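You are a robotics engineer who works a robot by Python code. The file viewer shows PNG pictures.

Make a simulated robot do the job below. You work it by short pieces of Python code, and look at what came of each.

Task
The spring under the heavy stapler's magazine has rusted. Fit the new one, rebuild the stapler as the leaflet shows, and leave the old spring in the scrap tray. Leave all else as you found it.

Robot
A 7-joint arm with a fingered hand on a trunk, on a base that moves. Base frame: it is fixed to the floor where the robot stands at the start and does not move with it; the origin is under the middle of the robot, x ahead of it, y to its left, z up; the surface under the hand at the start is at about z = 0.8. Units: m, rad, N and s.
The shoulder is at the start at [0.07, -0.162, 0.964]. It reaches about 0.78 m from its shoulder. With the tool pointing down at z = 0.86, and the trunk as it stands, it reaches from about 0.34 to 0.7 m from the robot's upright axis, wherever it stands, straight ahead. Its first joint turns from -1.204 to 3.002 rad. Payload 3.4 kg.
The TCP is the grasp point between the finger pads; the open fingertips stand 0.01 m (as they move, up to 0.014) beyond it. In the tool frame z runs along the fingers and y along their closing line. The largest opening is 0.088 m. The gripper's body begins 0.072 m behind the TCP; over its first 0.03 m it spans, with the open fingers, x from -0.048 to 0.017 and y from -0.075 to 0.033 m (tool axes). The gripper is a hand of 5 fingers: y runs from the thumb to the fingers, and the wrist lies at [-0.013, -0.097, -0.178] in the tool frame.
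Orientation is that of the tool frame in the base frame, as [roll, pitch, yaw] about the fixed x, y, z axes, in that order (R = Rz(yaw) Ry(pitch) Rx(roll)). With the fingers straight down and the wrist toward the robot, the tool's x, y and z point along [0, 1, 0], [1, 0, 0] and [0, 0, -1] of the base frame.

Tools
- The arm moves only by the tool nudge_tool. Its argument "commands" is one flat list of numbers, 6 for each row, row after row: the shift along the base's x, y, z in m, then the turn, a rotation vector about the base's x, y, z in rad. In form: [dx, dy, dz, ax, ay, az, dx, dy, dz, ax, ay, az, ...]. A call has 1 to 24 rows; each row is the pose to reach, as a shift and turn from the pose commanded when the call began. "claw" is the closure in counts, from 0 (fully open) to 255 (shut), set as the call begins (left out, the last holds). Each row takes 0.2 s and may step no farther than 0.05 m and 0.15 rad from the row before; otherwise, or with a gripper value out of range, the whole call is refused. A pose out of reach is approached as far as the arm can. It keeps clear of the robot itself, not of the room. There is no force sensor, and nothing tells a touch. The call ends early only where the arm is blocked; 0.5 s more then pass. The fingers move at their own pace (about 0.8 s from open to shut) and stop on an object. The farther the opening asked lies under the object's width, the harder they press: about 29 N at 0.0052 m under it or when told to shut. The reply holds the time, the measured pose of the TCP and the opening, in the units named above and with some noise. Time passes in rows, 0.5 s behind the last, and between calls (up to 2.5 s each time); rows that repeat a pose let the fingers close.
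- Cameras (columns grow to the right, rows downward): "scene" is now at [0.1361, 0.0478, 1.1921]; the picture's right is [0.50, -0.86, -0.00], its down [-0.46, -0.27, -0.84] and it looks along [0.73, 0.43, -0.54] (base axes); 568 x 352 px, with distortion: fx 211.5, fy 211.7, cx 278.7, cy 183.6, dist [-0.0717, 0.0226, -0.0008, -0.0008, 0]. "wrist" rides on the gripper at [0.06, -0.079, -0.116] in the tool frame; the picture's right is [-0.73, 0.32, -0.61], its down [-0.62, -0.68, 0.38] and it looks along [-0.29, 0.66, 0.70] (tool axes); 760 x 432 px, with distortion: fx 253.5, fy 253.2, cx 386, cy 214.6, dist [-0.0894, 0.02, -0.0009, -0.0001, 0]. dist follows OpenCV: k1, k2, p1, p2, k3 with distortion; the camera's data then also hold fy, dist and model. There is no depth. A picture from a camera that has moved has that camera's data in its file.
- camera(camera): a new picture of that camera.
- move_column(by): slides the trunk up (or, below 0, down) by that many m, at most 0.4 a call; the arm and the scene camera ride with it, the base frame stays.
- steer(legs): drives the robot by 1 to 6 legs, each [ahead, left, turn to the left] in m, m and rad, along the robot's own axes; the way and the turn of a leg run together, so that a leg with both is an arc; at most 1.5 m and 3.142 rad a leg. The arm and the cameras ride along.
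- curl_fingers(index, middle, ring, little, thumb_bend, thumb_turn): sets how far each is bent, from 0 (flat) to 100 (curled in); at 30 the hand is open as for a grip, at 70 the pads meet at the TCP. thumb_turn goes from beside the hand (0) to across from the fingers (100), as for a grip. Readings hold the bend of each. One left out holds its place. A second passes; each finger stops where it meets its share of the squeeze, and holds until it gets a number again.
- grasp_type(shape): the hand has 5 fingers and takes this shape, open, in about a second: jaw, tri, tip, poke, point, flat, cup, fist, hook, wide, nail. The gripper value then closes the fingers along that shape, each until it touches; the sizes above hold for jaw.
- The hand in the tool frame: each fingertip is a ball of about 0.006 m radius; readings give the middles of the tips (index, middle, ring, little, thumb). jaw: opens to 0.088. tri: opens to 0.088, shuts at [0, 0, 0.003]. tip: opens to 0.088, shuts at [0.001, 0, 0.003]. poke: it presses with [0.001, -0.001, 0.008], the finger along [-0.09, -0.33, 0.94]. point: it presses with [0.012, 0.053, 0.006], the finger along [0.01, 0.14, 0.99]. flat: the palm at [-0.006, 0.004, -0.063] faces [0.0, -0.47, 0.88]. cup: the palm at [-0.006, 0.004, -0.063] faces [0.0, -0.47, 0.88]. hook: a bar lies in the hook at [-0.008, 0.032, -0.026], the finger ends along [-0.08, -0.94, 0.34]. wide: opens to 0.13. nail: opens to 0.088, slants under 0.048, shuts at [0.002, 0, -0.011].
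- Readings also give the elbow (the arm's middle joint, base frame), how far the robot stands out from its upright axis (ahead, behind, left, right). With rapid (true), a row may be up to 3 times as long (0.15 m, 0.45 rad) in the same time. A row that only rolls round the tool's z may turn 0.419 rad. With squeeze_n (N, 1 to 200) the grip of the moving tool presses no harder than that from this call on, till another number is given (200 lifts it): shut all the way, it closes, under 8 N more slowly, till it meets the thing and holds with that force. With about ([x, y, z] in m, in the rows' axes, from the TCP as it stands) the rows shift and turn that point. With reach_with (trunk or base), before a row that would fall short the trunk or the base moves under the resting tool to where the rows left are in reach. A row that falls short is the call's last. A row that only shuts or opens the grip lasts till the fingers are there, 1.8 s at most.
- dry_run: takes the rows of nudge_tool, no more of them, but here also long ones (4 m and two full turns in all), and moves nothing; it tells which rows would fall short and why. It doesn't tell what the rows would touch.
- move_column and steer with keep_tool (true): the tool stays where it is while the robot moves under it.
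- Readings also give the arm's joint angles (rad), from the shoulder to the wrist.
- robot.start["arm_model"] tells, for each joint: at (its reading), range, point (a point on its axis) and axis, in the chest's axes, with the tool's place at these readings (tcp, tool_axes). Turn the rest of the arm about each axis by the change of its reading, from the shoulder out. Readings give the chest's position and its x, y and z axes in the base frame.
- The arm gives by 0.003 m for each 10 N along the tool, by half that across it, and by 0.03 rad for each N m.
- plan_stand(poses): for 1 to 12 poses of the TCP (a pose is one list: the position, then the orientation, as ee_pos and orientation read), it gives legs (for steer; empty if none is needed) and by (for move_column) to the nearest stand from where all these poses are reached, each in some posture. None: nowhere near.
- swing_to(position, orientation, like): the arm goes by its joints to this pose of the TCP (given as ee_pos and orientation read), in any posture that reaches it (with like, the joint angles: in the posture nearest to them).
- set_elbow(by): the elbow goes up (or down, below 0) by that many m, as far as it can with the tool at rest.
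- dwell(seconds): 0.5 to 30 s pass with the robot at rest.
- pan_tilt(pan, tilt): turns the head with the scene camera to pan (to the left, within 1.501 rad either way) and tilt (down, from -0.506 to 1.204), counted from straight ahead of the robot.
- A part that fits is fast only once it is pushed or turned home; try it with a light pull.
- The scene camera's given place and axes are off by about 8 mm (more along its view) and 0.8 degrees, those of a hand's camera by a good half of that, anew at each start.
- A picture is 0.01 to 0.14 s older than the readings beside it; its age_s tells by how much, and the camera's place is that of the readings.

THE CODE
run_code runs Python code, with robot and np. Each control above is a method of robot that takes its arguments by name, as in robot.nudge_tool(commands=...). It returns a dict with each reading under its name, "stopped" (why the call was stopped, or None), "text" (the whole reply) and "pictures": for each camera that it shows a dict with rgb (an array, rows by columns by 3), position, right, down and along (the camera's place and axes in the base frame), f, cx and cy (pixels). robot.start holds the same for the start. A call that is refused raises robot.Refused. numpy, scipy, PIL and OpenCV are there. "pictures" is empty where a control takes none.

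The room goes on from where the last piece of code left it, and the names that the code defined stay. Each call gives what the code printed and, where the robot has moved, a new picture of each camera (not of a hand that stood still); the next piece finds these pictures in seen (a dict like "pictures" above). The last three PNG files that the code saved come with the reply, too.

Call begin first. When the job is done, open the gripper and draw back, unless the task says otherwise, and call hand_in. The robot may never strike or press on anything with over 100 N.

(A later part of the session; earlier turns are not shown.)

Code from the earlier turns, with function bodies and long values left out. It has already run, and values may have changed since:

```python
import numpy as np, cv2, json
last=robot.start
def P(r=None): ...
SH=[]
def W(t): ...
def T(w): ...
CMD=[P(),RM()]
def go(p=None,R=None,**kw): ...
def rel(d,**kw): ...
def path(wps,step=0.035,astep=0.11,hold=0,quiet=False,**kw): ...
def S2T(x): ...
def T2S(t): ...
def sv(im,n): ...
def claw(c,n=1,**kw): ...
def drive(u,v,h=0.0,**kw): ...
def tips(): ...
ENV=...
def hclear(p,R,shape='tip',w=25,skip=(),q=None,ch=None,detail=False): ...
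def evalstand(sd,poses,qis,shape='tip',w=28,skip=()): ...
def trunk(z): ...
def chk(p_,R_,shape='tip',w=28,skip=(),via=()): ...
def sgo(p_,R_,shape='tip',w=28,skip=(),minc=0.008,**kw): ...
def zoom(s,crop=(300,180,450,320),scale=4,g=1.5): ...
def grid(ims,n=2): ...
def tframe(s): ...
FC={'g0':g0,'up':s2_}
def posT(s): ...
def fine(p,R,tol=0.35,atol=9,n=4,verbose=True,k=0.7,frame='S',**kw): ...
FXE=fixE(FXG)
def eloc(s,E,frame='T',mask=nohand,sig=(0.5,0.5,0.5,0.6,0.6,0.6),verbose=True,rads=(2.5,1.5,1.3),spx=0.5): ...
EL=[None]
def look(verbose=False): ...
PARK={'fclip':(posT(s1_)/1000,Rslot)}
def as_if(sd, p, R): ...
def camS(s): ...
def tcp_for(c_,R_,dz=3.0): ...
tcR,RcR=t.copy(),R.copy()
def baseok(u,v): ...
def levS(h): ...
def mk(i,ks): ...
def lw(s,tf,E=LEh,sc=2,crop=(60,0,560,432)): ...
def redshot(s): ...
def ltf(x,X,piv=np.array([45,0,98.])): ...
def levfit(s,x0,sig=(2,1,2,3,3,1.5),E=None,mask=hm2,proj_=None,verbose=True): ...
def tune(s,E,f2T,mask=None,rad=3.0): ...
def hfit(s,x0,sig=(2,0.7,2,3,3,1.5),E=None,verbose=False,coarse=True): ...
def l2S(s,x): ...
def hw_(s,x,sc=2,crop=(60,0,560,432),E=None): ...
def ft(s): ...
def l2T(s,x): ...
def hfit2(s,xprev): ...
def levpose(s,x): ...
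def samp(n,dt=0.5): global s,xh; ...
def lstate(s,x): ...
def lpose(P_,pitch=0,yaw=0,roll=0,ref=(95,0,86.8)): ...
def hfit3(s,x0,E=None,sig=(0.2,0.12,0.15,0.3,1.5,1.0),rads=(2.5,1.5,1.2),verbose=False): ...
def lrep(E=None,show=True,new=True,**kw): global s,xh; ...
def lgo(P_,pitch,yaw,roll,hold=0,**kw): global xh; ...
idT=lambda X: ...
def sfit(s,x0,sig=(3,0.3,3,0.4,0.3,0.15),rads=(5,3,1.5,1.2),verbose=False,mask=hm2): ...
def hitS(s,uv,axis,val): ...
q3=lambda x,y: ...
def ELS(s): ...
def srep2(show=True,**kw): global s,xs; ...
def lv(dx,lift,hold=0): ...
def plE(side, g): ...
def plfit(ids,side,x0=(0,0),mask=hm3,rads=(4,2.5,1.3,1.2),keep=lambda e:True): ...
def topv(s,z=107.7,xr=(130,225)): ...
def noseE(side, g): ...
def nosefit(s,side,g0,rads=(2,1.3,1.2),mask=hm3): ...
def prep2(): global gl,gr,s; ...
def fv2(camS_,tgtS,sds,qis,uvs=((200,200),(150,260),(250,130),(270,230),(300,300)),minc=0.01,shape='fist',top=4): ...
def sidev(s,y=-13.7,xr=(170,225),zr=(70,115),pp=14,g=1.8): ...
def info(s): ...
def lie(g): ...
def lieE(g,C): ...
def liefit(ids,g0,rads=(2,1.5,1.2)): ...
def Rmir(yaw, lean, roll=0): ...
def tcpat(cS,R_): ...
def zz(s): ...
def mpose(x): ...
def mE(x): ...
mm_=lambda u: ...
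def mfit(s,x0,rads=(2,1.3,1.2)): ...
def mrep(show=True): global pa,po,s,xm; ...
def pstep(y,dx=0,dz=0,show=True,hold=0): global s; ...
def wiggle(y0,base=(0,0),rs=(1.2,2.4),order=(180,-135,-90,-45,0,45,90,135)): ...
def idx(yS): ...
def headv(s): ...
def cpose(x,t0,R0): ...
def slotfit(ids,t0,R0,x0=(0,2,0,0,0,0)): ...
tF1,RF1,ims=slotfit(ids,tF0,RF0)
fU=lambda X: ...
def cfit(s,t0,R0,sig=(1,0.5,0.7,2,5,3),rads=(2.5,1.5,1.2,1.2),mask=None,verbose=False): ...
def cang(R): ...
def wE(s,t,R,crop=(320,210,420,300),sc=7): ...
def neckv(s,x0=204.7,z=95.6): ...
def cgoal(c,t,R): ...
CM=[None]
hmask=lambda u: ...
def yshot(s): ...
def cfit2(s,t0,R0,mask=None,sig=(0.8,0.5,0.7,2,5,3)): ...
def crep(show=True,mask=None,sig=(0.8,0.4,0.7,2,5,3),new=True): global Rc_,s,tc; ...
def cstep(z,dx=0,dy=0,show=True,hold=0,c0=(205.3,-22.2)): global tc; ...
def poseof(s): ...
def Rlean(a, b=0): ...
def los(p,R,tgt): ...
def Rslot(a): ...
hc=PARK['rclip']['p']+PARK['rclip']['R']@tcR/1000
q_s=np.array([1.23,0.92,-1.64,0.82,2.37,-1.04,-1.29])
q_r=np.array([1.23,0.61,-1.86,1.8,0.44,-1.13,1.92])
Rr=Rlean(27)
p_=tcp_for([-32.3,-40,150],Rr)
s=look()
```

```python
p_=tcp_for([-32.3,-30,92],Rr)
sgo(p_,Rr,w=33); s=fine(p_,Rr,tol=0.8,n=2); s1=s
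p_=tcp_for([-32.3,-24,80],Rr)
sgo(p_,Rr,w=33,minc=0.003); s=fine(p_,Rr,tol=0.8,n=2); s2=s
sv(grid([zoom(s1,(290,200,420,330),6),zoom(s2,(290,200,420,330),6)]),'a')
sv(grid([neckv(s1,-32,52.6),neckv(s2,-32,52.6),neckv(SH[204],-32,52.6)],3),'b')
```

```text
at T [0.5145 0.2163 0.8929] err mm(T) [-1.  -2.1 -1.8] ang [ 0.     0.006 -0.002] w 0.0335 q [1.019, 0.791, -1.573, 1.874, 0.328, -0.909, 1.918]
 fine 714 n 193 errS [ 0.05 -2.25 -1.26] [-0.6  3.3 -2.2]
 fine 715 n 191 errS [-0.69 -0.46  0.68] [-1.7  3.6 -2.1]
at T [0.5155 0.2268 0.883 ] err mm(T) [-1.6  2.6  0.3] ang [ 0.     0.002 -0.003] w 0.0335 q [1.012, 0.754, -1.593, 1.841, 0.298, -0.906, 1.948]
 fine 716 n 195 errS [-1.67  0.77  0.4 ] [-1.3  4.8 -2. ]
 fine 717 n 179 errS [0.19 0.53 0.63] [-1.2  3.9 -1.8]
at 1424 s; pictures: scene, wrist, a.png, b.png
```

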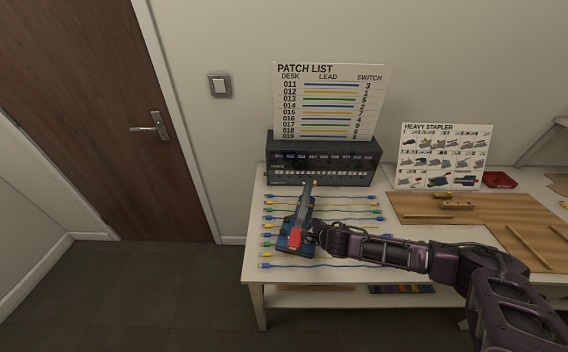

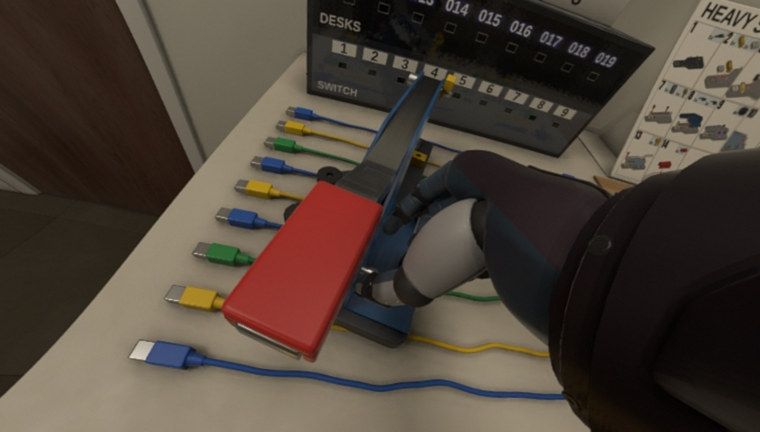

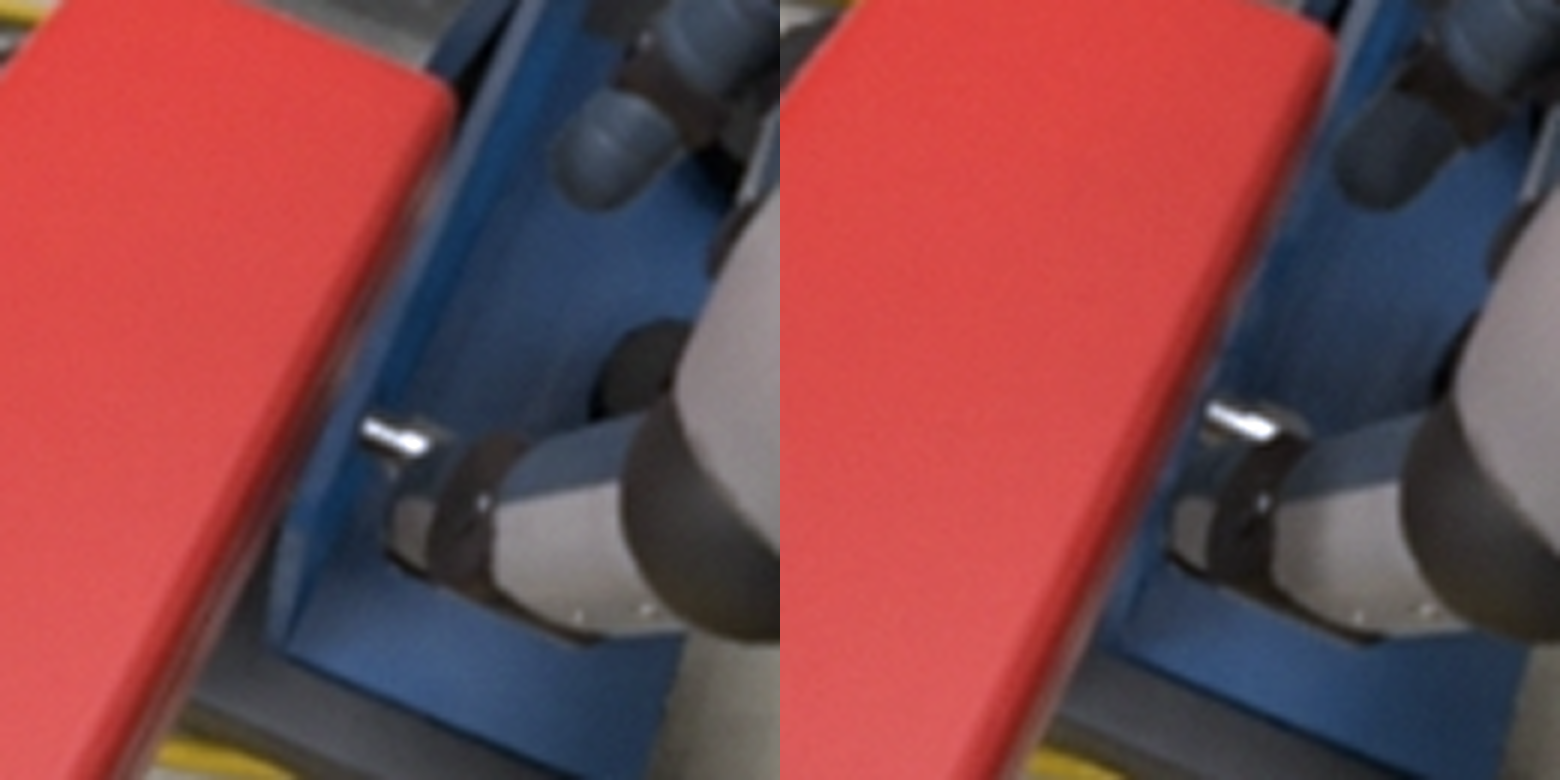

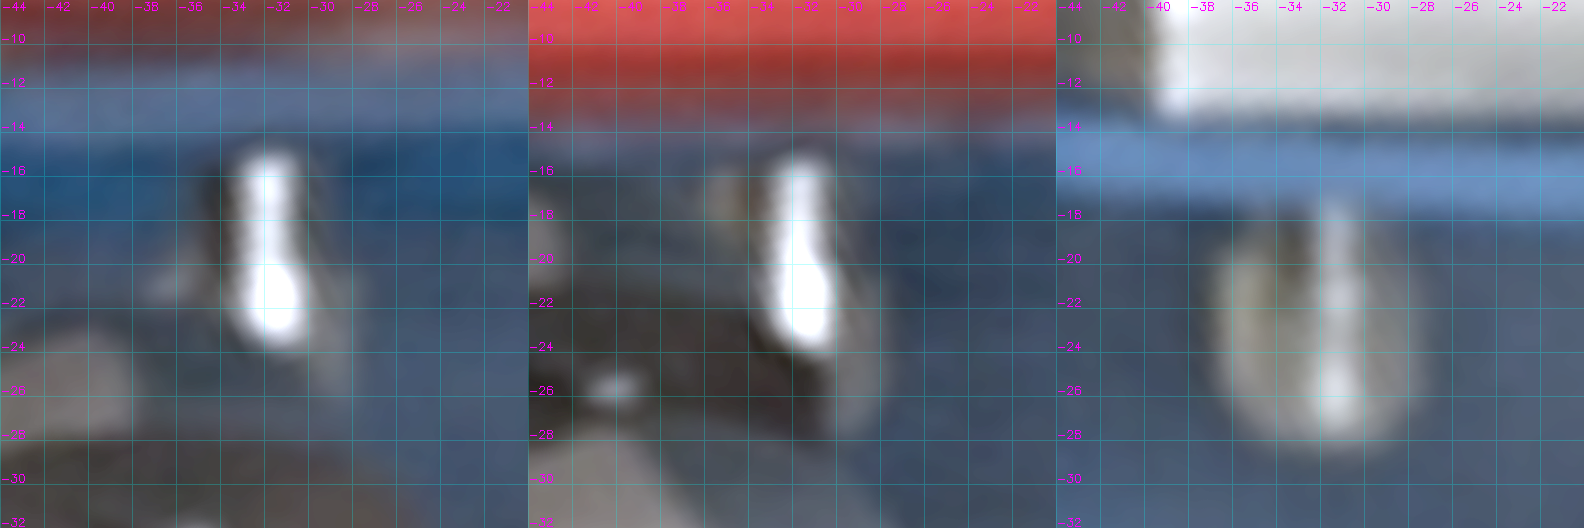

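```python
p_=tcp_for([-32.3,-45,80],Rr)
sgo(p_,Rr,w=33,minc=0.002); s=fine(p_,Rr,tol=0.8,n=1); s3=s
p_=tcp_for([-5,-45,85],Rr)
sgo(p_,Rr,w=33); s=fine(p_,Rr,tol=0.8,n=1); s4=s
sv(grid([zoom(s3,(270,200,400,330),6),zoom(s4,(270,240,400,370),6)]),'a')
sv(grid([neckv(s3,-32,52.6),neckv(s4,-32,52.6)],2),'b')
print(camS(s3),camS(s4))
```

```text
at T [0.512  0.2056 0.8825] err mm(T) [ 0.3  1.7 -0.2] ang [-0.001  0.005 -0.003] w 0.0335 q [1.002, 0.815, -1.587, 1.862, 0.3, -0.869, 1.932]
 fine 718 n 185 errS [-0.48  1.39 -0.36] [-1.3  4.1 -2.7]
at T [0.5389 0.1979 0.8887] err mm(T) [0.7 1.  1. ] ang [-0.001  0.005 -0.003] w 0.0335 q [1.063, 0.794, -1.607, 1.763, 0.382, -0.798, 1.88]
 fine 719 n 180 errS [0.49 0.48 0.88] [-1.1  5.1 -2.3]
[-117.8842  -45.9197  214.5355] [-89.4764 -46.8864 220.8691]
at 1427 s; pictures: scene, wrist, a.png, b.png
```

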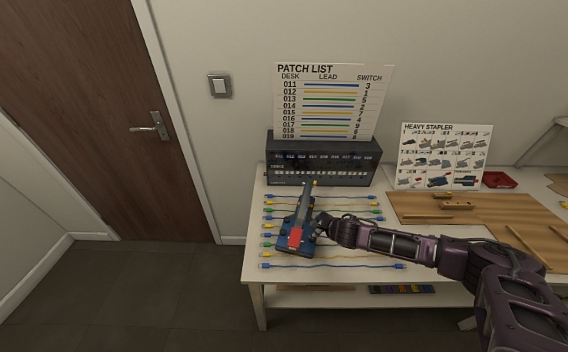

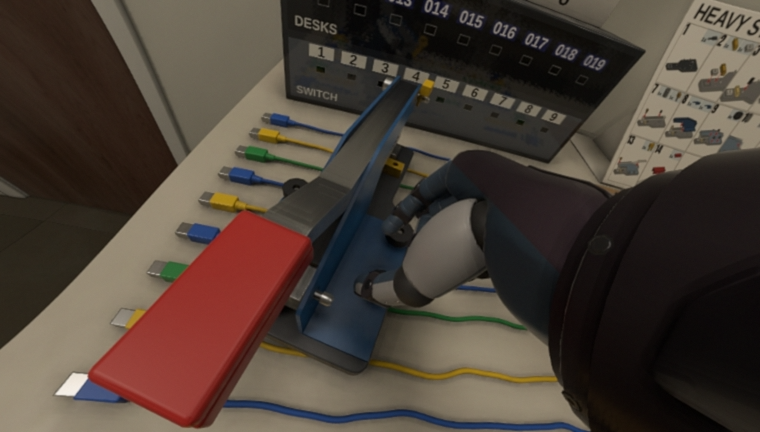

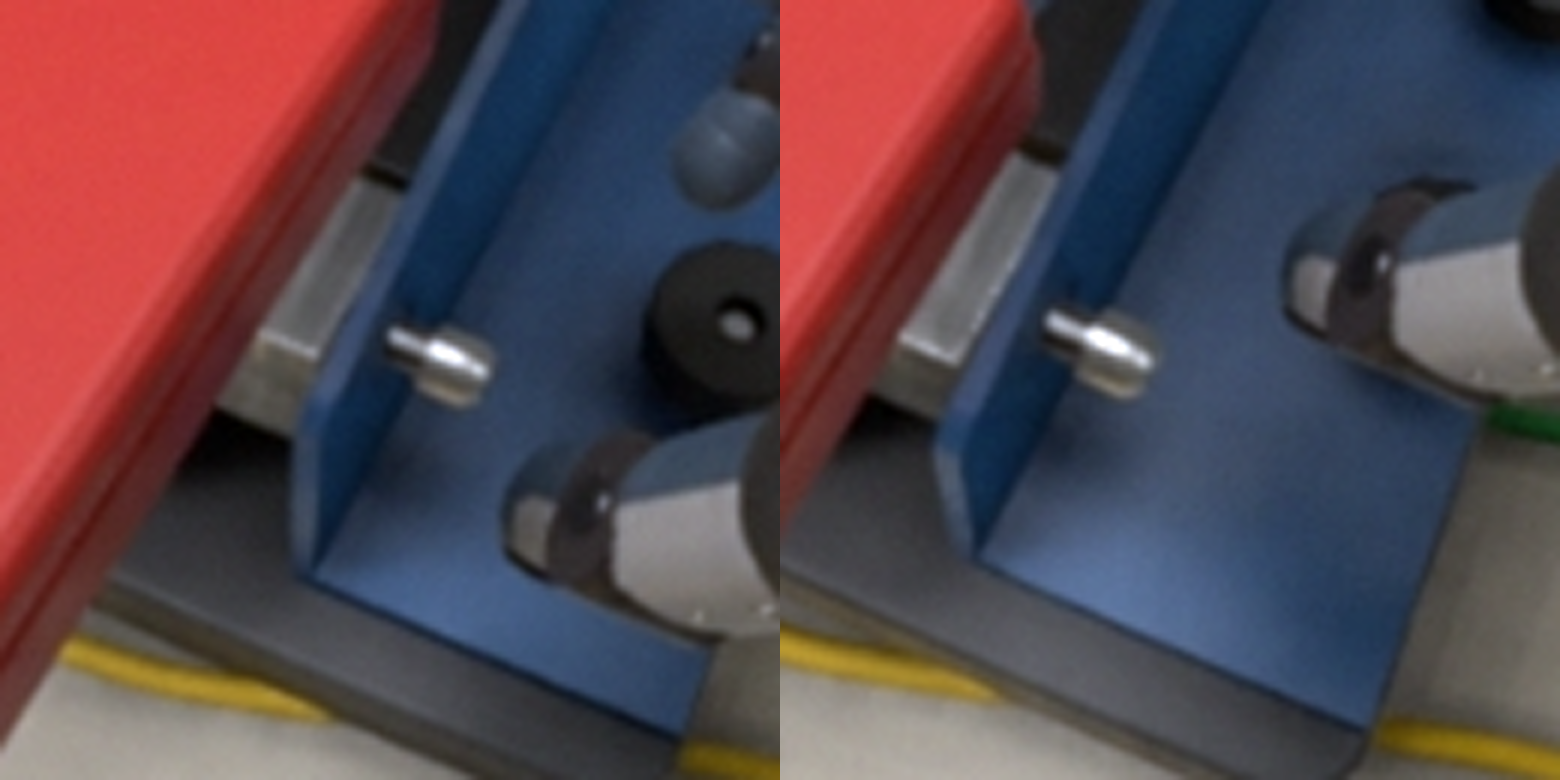

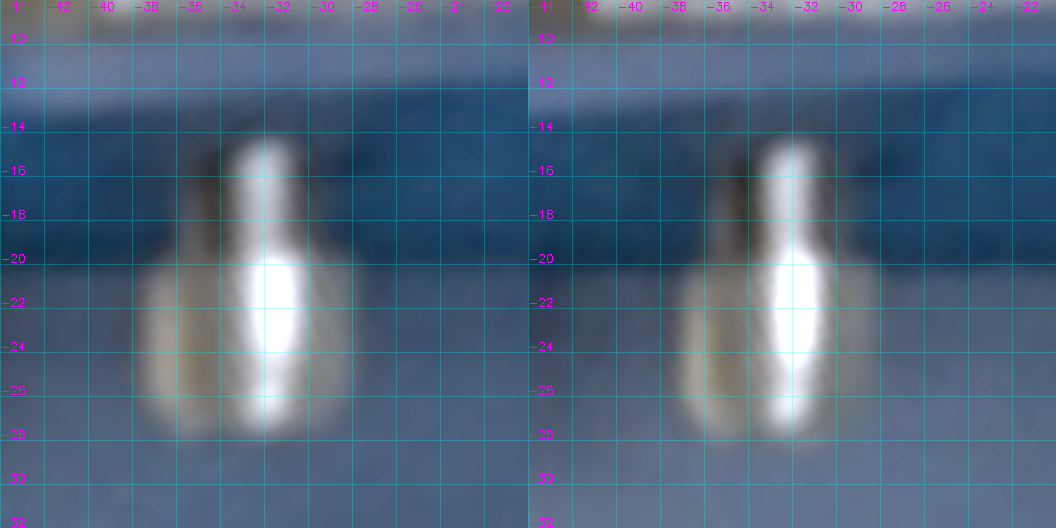

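```python
sgo(S2T([-10,-70,200]),Rr,w=33)
import linecache
fn=slotfit.__code__.co_filename; print(fn, cstep.__code__.co_filename)
ks=[k for k in linecache.cache if 'slotfit' in ''.join(linecache.cache[k][2]) ] if True else []
print(ks)
allk=[k for k in linecache.cache if k.startswith(fn[:4])]
i0=allk.index(fn)
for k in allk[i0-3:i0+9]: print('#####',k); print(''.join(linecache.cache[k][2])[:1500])
```

```text
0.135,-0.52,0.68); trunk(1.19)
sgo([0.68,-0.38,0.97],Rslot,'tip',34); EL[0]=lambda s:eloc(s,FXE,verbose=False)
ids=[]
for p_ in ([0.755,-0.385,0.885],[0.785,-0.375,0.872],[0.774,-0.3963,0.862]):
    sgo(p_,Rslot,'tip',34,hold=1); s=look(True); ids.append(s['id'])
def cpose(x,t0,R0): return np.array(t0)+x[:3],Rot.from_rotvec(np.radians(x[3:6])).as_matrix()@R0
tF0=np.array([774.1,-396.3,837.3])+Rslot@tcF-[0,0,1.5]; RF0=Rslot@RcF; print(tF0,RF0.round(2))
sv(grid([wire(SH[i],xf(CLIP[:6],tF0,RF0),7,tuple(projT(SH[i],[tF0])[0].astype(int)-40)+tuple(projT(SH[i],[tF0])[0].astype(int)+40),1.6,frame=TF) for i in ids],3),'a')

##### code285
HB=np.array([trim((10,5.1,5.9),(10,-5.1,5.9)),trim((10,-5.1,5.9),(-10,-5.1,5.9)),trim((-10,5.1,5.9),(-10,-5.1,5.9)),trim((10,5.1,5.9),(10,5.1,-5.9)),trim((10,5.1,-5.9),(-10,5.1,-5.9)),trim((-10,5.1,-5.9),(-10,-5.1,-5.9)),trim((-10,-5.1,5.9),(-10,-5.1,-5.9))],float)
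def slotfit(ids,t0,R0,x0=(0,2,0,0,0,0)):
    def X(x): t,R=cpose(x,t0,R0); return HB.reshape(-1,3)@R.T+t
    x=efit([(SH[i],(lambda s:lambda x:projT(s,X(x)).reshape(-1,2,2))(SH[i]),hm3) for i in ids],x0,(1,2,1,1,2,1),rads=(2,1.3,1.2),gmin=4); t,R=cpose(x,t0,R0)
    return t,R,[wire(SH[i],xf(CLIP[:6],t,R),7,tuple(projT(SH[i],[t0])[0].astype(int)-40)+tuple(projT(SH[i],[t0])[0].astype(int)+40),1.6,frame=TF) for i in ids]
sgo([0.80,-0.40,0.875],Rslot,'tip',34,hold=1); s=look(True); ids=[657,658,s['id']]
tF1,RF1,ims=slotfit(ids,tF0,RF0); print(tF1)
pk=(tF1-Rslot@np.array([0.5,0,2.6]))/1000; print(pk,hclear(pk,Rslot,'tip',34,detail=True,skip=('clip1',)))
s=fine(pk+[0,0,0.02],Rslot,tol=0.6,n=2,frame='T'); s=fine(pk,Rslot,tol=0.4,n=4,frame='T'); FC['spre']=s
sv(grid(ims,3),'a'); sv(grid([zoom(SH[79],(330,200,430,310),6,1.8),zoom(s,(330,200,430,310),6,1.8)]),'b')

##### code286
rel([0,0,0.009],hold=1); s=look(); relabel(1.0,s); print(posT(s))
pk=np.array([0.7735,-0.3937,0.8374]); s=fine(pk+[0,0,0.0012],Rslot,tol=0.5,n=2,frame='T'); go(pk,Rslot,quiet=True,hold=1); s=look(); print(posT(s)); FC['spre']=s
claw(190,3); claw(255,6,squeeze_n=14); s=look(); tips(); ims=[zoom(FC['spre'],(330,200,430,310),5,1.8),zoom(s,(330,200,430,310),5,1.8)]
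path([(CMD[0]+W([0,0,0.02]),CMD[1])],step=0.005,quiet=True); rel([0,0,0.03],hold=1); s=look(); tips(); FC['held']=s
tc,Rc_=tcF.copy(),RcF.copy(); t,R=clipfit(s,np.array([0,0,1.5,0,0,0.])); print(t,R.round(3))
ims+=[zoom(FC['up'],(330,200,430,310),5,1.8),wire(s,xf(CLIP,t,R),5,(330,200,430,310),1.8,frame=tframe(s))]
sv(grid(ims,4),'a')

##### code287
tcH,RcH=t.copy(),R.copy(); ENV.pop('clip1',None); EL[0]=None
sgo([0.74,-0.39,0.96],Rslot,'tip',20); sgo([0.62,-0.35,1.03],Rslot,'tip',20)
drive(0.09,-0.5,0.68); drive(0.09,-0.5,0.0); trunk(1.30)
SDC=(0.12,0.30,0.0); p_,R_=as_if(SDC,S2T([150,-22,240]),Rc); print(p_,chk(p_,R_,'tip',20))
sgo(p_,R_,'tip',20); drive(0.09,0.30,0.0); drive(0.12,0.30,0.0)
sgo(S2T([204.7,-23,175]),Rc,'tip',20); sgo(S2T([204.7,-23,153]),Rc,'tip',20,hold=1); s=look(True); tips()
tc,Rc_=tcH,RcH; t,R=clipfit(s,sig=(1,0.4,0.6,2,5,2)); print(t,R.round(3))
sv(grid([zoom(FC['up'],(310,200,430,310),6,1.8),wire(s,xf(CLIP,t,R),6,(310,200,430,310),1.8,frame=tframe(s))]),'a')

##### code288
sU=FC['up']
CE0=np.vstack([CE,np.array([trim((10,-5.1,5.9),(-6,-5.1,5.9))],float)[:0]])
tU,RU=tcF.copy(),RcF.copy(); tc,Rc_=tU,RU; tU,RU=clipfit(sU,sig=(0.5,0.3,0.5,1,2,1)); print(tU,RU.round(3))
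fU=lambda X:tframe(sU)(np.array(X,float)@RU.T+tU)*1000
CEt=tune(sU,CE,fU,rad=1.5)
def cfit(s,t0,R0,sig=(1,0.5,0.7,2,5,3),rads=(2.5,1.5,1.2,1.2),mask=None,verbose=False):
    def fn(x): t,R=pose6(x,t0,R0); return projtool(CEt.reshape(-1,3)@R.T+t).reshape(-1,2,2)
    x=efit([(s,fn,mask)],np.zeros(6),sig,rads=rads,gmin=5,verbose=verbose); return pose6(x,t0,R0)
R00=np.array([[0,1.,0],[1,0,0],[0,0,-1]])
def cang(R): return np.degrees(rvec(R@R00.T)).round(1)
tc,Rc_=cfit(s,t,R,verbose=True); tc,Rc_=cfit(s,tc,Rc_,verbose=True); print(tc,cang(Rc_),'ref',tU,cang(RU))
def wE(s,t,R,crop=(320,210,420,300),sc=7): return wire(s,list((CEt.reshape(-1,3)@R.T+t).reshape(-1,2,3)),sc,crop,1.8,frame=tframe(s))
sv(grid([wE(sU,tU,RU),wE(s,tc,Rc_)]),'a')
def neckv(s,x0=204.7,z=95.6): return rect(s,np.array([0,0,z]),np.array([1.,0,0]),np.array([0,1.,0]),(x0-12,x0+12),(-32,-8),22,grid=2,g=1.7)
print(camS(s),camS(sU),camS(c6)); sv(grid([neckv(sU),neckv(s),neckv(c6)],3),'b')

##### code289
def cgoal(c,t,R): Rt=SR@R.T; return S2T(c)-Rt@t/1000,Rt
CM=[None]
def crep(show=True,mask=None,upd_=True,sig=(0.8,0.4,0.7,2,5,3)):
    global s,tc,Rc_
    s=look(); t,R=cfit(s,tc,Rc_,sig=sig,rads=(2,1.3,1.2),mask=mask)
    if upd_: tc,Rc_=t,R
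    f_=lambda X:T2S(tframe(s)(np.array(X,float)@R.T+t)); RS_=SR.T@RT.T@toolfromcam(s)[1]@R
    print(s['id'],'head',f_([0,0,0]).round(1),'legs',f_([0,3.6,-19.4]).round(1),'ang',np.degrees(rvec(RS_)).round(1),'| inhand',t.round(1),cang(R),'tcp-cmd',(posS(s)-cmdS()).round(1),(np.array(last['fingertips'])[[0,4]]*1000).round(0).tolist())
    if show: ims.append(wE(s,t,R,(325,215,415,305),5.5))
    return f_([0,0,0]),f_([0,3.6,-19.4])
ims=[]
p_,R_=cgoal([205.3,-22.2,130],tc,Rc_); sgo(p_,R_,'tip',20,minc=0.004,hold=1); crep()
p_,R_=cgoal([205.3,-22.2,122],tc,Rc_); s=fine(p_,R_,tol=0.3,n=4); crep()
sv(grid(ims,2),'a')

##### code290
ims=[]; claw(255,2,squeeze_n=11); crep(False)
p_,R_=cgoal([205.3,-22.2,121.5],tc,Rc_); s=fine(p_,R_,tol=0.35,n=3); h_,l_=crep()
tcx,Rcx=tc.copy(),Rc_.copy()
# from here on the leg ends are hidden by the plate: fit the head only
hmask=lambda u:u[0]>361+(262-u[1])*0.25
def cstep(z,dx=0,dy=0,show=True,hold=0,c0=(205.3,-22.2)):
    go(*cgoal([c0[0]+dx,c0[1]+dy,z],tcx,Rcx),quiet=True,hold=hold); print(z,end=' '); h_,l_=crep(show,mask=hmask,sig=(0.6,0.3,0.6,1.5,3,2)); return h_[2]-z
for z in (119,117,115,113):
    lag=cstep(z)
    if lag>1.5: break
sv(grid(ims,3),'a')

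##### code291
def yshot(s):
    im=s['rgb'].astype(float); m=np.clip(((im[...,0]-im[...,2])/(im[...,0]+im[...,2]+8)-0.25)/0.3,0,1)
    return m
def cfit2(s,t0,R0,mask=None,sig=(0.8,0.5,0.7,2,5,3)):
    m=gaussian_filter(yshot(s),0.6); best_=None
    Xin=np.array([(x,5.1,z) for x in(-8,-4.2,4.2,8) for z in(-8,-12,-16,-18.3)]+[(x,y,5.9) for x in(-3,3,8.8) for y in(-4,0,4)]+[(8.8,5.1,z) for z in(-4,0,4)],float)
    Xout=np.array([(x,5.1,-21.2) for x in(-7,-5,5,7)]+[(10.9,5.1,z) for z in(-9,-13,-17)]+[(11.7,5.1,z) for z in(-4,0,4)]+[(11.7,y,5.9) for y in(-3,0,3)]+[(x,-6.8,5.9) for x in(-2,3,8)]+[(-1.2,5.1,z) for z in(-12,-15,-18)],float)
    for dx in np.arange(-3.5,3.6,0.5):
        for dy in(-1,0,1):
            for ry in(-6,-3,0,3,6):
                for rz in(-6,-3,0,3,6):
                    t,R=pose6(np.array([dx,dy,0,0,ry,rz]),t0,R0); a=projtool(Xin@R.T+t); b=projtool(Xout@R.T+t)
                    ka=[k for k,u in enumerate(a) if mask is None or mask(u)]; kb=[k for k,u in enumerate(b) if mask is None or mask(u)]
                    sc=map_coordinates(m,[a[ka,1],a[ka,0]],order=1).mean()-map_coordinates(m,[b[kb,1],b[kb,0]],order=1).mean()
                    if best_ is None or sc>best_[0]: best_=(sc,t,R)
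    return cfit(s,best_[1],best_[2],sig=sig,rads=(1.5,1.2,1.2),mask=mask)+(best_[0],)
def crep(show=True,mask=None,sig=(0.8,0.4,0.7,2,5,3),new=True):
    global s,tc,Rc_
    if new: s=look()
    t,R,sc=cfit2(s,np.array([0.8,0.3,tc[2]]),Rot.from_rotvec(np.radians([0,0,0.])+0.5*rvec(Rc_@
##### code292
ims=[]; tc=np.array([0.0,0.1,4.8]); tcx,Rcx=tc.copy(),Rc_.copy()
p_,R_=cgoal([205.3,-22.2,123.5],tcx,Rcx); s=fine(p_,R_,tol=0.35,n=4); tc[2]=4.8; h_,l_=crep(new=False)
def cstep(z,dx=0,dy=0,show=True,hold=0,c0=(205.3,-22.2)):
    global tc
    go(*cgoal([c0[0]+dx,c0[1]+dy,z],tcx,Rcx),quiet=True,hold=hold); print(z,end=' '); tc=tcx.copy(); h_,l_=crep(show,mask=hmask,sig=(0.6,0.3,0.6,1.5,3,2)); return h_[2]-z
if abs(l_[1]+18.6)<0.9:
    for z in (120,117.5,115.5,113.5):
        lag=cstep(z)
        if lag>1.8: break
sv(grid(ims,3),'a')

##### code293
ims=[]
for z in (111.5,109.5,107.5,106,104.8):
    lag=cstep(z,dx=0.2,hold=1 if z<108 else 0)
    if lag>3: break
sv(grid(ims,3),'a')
at 1428 s; pictures: scene, wrist
```

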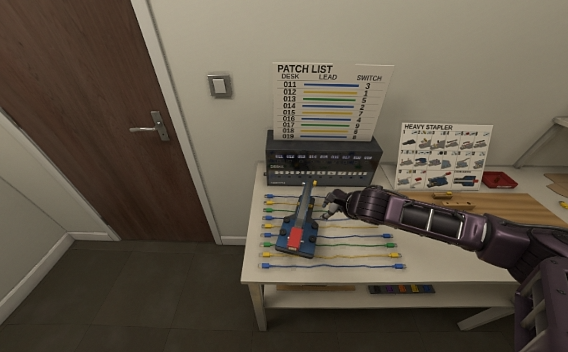

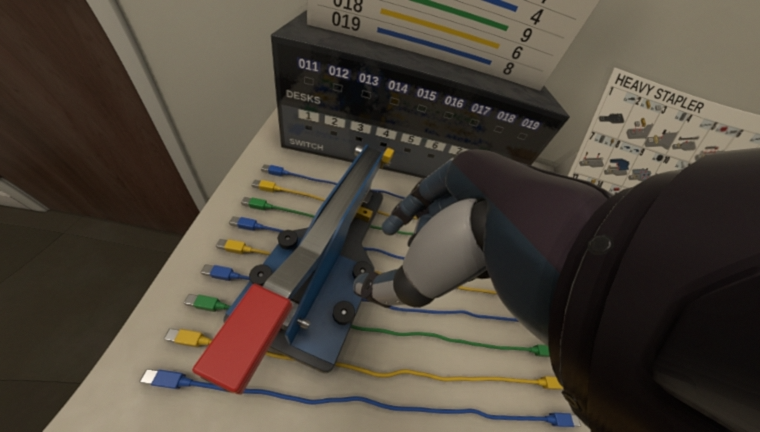

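```python
Rk=Rslot(9)
p_,R_=as_if((0.09,-0.5,0.68),[0.62,-0.35,1.09],Rk); print(p_,chk(p_,R_,'tip',33))
sgo(p_,R_,'tip',33)
print(last['stands out'], T(np.array(last['elbow'])))
drive(0.05,-0.5,0.0)
drive(0.09,-0.52,0.68)
drive(0.135,-0.52,0.68); trunk(1.19)
print(T(P()), last['joint angles'])
```

```text
[0.5048 0.0791 1.09  ] ((np.float64(0.09036363862680591), 'lever'), np.float64(0.3710451710693232), array([ 1.6309,  1.1005, -1.608 ,  1.622 ,  1.9953, -1.0427, -0.4222]))
at T [0.5047 0.0807 1.0905] err mm(T) [-0.1  1.6  0.5] ang [0.005 0.    0.004] w 0.0335 q [1.571, 1.103, -1.527, 1.632, 1.965, -1.065, -0.407]
[0.565, 0.261, 0.261, 0.49] [ 0.2369 -0.1266  1.2521]
base [ 0.057 -0.506  0.015] stopped None tcp [ 0.5621 -0.7155  1.0898]
base [ 0.088 -0.515  0.697] stopped None tcp [ 0.6165 -0.3636  1.0892]
base [ 0.136 -0.524  0.674] stopped None tcp [ 0.6642 -0.3786  1.0894]
chest 1.1911 tcp [ 0.6641 -0.3786  1.0275] None
[ 0.6641 -0.3786  1.0275] [1.56, 1.103, -1.518, 1.63, 1.96, -1.065, -0.407]
at 1442 s; pictures: scene, wrist
```

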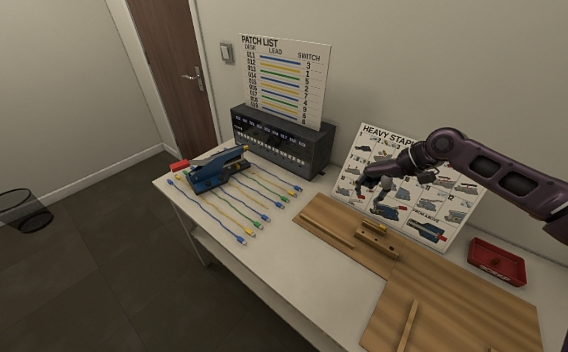

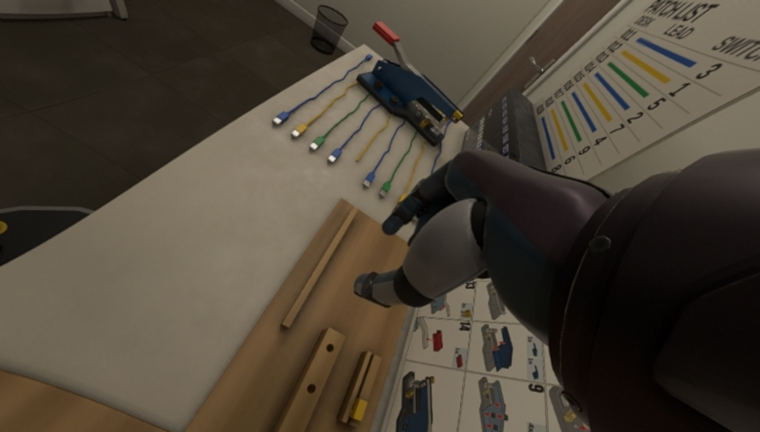

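```python
EL[0]=lambda s:eloc(s,FXE,verbose=False)
sgo([0.72,-0.43,0.96],Rk,'tip',34)
ids=[]
for p_ in ([0.755,-0.435,0.885],[0.785,-0.425,0.872],[0.774,-0.4464,0.862],[0.79,-0.45,0.875]):
    sgo(p_,Rk,'tip',34,hold=1); s=look(); ids.append(s['id'])
tR0=np.array([771.5,-446.4,832.3]); RR0=np.array([[0,-1,0],[1,0,0],[0,0,1.]])
print(PARK['rclip']['R']@RcR, tF1,RF1.round(3))
tR1,RR1,ims=slotfit(ids[1:],tR0,RR0,x0=(0,0,0,0,0,0)); print(tR1,RR1.round(3))
sv(grid(ims,3),'a')
```

```text
at T [ 0.721  -0.4302  0.96  ] err mm(T) [ 1.  -0.2  0. ] ang [ 0.003  0.004 -0.001] w 0.0335 q [1.377, 1.121, -1.484, 1.361, 2.07, -1.07, -0.777]
at T [ 0.7564 -0.4324  0.886 ] err mm(T) [1.4 2.6 1. ] ang [ 0.003  0.004 -0.004] w 0.0335 q [1.267, 0.976, -1.522, 1.019, 2.197, -1.051, -1.058]
at T [ 0.7857 -0.4236  0.8717] err mm(T) [ 0.7  1.4 -0.3] ang [-0.002  0.001 -0.001] w 0.0335 q [1.253, 0.791, -1.478, 0.642, 2.225, -1.173, -1.223]
at T [ 0.7755 -0.4434  0.8632] err mm(T) [1.5 3.  1.2] ang [-0.006 -0.002 -0.004] w 0.0335 q [1.21, 0.89, -1.47, 0.798, 2.218, -1.117, -1.197]
at T [ 0.7908 -0.4477  0.8755] err mm(T) [0.8 2.3 0.5] ang [-0.004 -0.    -0.004] w 0.0335 q [1.244, 0.834, -1.452, 0.639, 2.222, -1.21, -1.257]
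[[-0.0015 -1.     -0.0015]
 [ 1.     -0.0015  0.0005]
 [-0.0005 -0.0015  1.    ]] [ 772.9875 -393.748   832.0185] [[ 0.004 -1.    -0.028]
 [ 1.     0.004 -0.004]
 [ 0.005 -0.028  1.   ]]
fit [ 0.09  0.49 -0.35  0.26  3.65  0.34] sd [0.11 0.28 0.64 0.66 0.7  0.52] n 142 med 0.15
[ 771.5894 -445.9106  831.9532] [[-0.006 -0.998  0.064]
 [ 1.    -0.006 -0.004]
 [ 0.005  0.064  0.998]]
at 1447 s; pictures: scene, wrist, a.png
```

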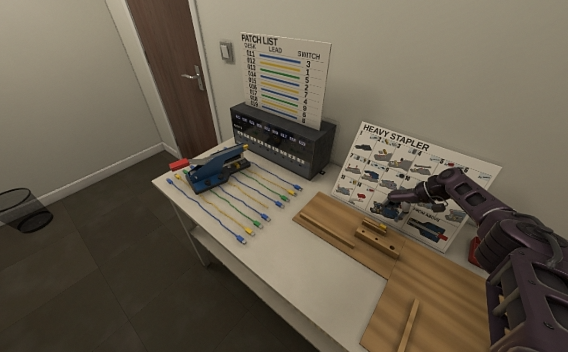

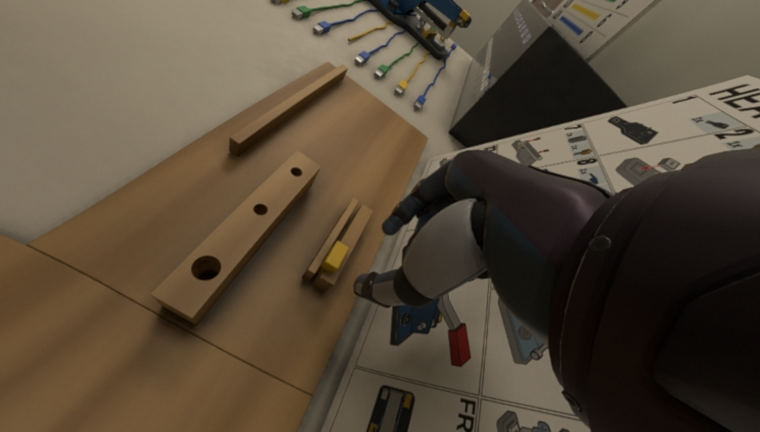

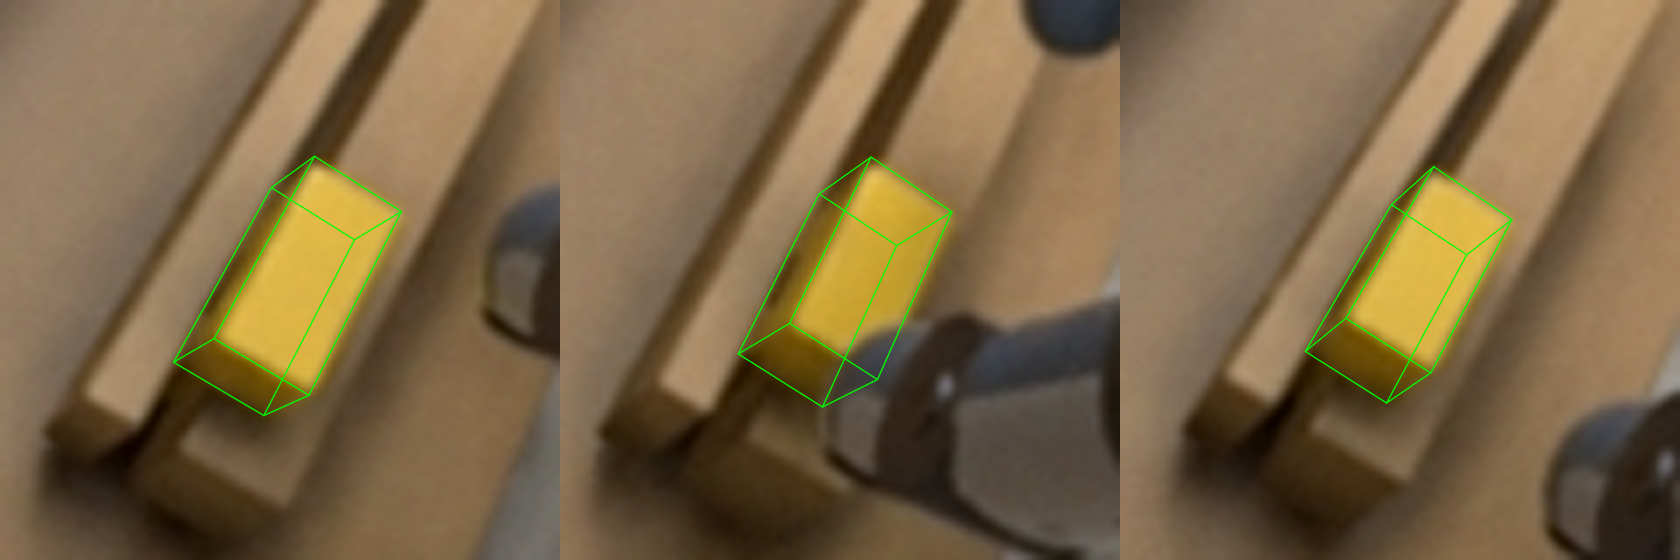

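```python
Rk=Rslot(11)
pk=np.array([0.7729,-0.4459,0.8374])
print(hclear(pk,Rk,'tip',34,detail=True,skip=('clip2',)), chk(pk,Rk,'tip',34,skip=('clip2',)))
sgo(pk+[0,0,0.025],Rk,'tip',34,skip=('clip2',))
s=fine(pk+[0,0,0.014],Rk,tol=0.5,n=3,frame='T')
s=fine(pk+[0,0,0.0025],Rk,tol=0.45,n=3,frame='T')
print(posT(s),last['joint angles'])
sv(grid([zoom(SH[220],(330,200,430,310),6,1.8),zoom(s,(330,200,430,310),6,1.8)]),'a')
```

```text
{'slot': np.float64(2.5), 'board': np.float64(21.0), 'table': np.float64(26.0), 'leaf': np.float64(39.5)} ((np.float64(0.002455118449657073), 'slot'), np.float64(0.21348841880561387), array([ 1.2083,  0.793 , -1.5974,  0.5835,  2.3962, -1.1603, -1.342 ]))
at T [ 0.7742 -0.4442  0.863 ] err mm(T) [1.3 1.7 0.6] ang [ 0.001 -0.002 -0.   ] w 0.0335 q [1.204, 0.864, -1.447, 0.737, 2.225, -1.169, -1.211]
 fine 724 n 86 errT [0.38 1.35 0.58] [-0.9 -0.1 -1.1]
 fine 725 n 82 errT [ 0.13 -0.11 -0.27] [-0.3 -1.2 -0.7]
 fine 726 n 72 errT [0.27 0.02 0.79] [ 0.2 -0.1 -0.8]
 fine 727 n 67 errT [ 0.47 -0.05 -0.34] [-0.3 -1.1 -1. ]
 fine 728 n 70 errT [-0.43 -0.57 -0.33] [-0.2 -1.1  0.1]
[ 772.4691 -446.4723  839.5674] [1.154, 0.82, -1.422, 0.653, 2.236, -1.168, -1.276]
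at 1450 s; pictures: scene, wrist, a.png
```

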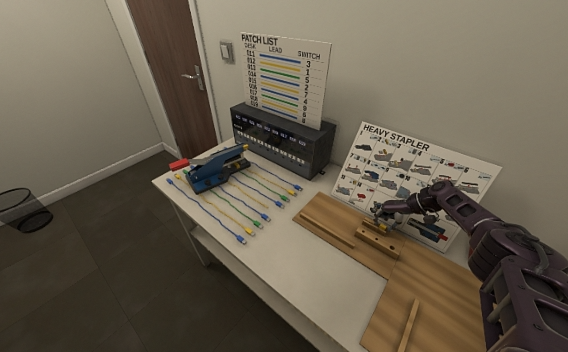

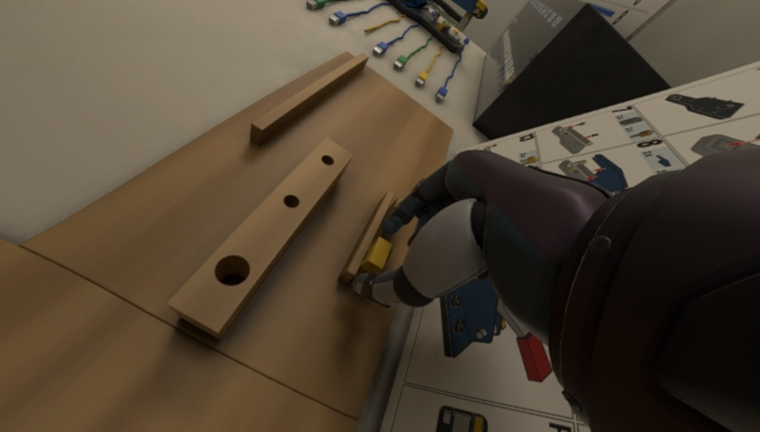

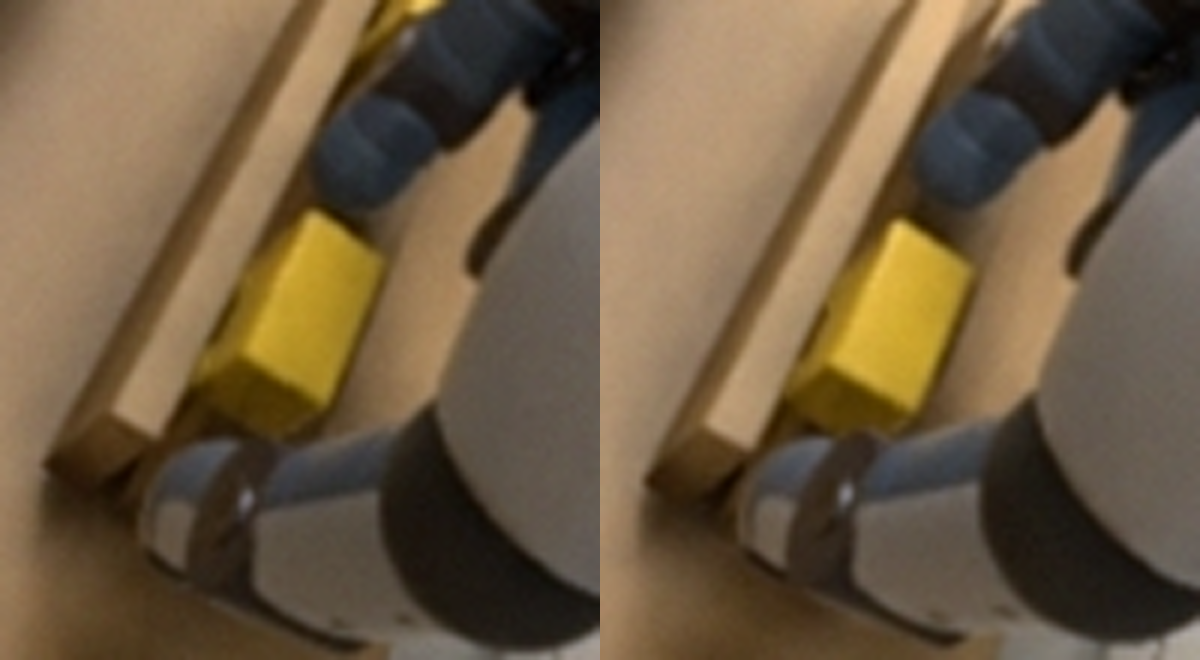

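```python
go(pk+[0,0.0003,0],Rk,quiet=True,hold=1); s=look(); print(posT(s)); ims=[zoom(s,(330,200,430,310),5,1.8)]
claw(185,3); s=look(); print(posT(s)); tips(); ims.append(zoom(s,(330,200,430,310),5,1.8))
ims.append(zoom(FC['spre'],(330,200,430,310),5,1.8)); print(posT(FC['spre']))
sv(grid(ims,3),'a')
```

```text
[ 772.554  -445.5798  837.1282]
[ 772.5103 -445.9331  837.1246]
w 0.0241 tips [[0.4, 17.8, 2.7], [-8.3, -4.9, -39.9], [-21.7, -5.4, -47.4], [-31.8, -6.2, -53.0], [-0.2, -18.2, 3.1]]
[ 773.4521 -393.9507  837.3359]
at 1452 s; pictures: scene, wrist, a.png
```

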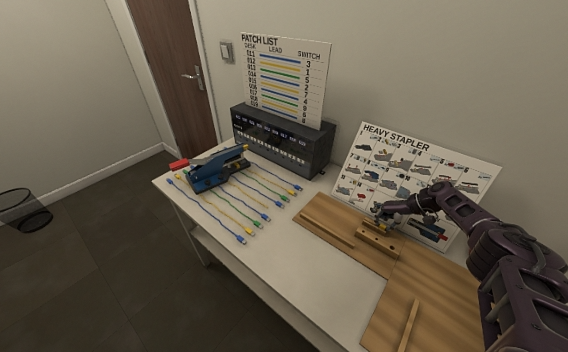

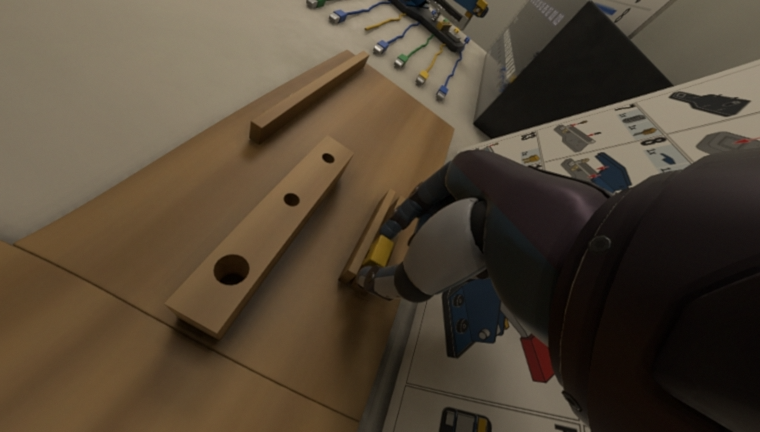

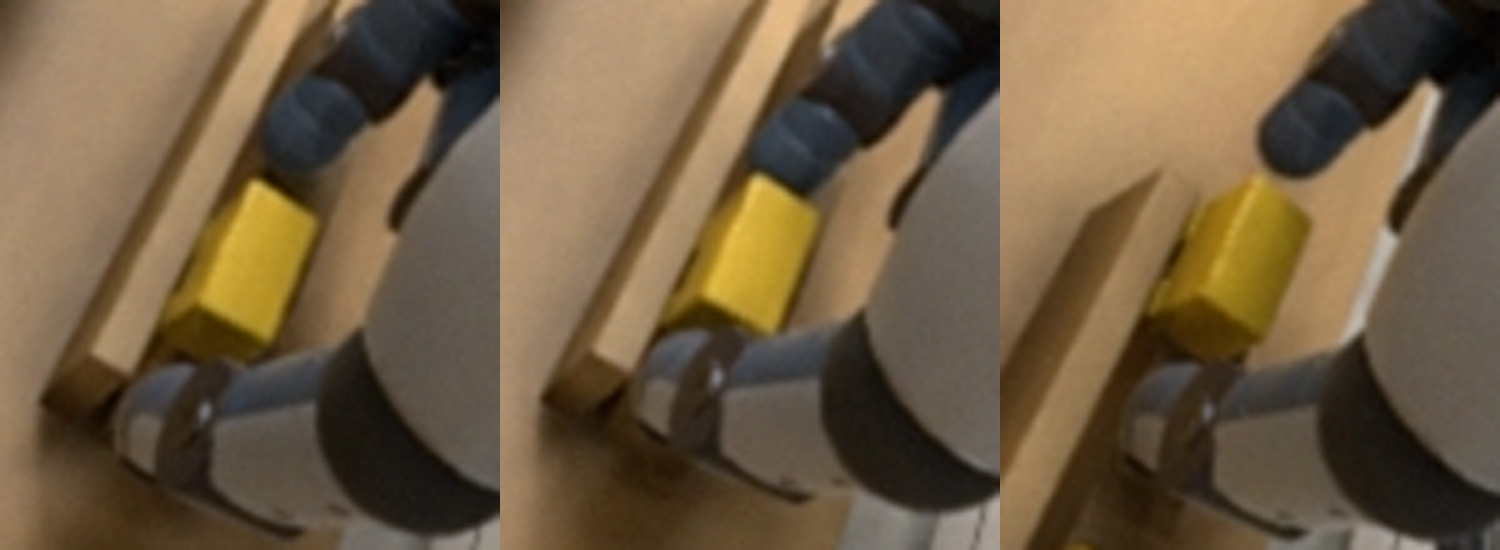

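```python
claw(255,6,squeeze_n=11); s=look(); tips(); ims=[zoom(s,(325,215,415,305),5.5,1.8)]
path([(CMD[0]+W([0,0,0.02]),CMD[1])],step=0.005,quiet=True); rel([0,0,0.015],hold=1); tips()
ENV.pop('clip2',None)
CM[0]=1; tc=np.array([0.5,0.1,5.0]); Rc_=Rk.T@RR1
print(cang(Rc_))
def crepT(show=True,mask=None,sig=(0.8,0.4,0.7,2,5,3),new=True):
    global s,tc,Rc_
    if new: s=look()
    t,R,sc=cfit2(s,tc*[1,0,1]+[0,0.3,0],Rc_,mask,sig); tc,Rc_=t,R
    f_=lambda X:tframe(s)(np.array(X,float)@R.T+t)*1000
    print(s['id'],'headT',f_([0,0,0]).round(1),'legs',f_([0,5.1,-19.4]).round(1),'| inhand',t.round(1),cang(R),'sc',round(sc,2),'tcp',posT(s).round(1),(np.array(s['fingertips'])[[0,4]]*1000).round(0).tolist())
    if show: ims.append(wE(s,t,R,(325,215,415,305),5.5))
    return f_([0,0,0]),f_([0,5.1,-19.4])
crepT(); crepT(new=False)
sv(grid(ims,3),'a')
```

```text
w 0.0137 tips [[1.5, 12.2, 3.0], [-6.5, -3.3, -46.0], [-19.7, -5.7, -52.2], [-30.5, -5.8, -56.6], [0.2, -15.2, 3.4]]
at T [ 0.7712 -0.4459  0.8705] err mm(T) [-1.7 -0.3 -1.9] ang [ 0.001 -0.002 -0.   ] w 0.0137 q [1.215, 0.887, -1.456, 0.778, 2.224, -1.162, -1.189]
w 0.0137 tips [[0.2, 13.1, 3.4], [-6.3, -2.2, -48.1], [-20.2, -3.9, -54.9], [-31.1, -4.3, -59.2], [-0.4, -14.4, 2.6]]
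[-0.2 -7.3 -0.4]
732 headT [ 771.2 -446.2  866.9] legs [ 762.8 -446.3  848.7] | inhand [-0.5  0.3  4.8] [-0.5 -0.6 -2.5] sc 0.41 tcp [ 771.7 -446.5  871.6] [[0.0, 13.0, 3.0], [-0.0, -14.0, 3.0]]
732 headT [ 771.2 -446.3  867. ] legs [ 762.7 -446.3  848.8] | inhand [-0.4  0.3  4.7] [-0.4 -0.6 -2.2] sc 0.41 tcp [ 771.7 -446.5  871.6] [[0.0, 13.0, 3.0], [-0.0, -14.0, 3.0]]
at 1456 s; pictures: scene, wrist, a.png
```

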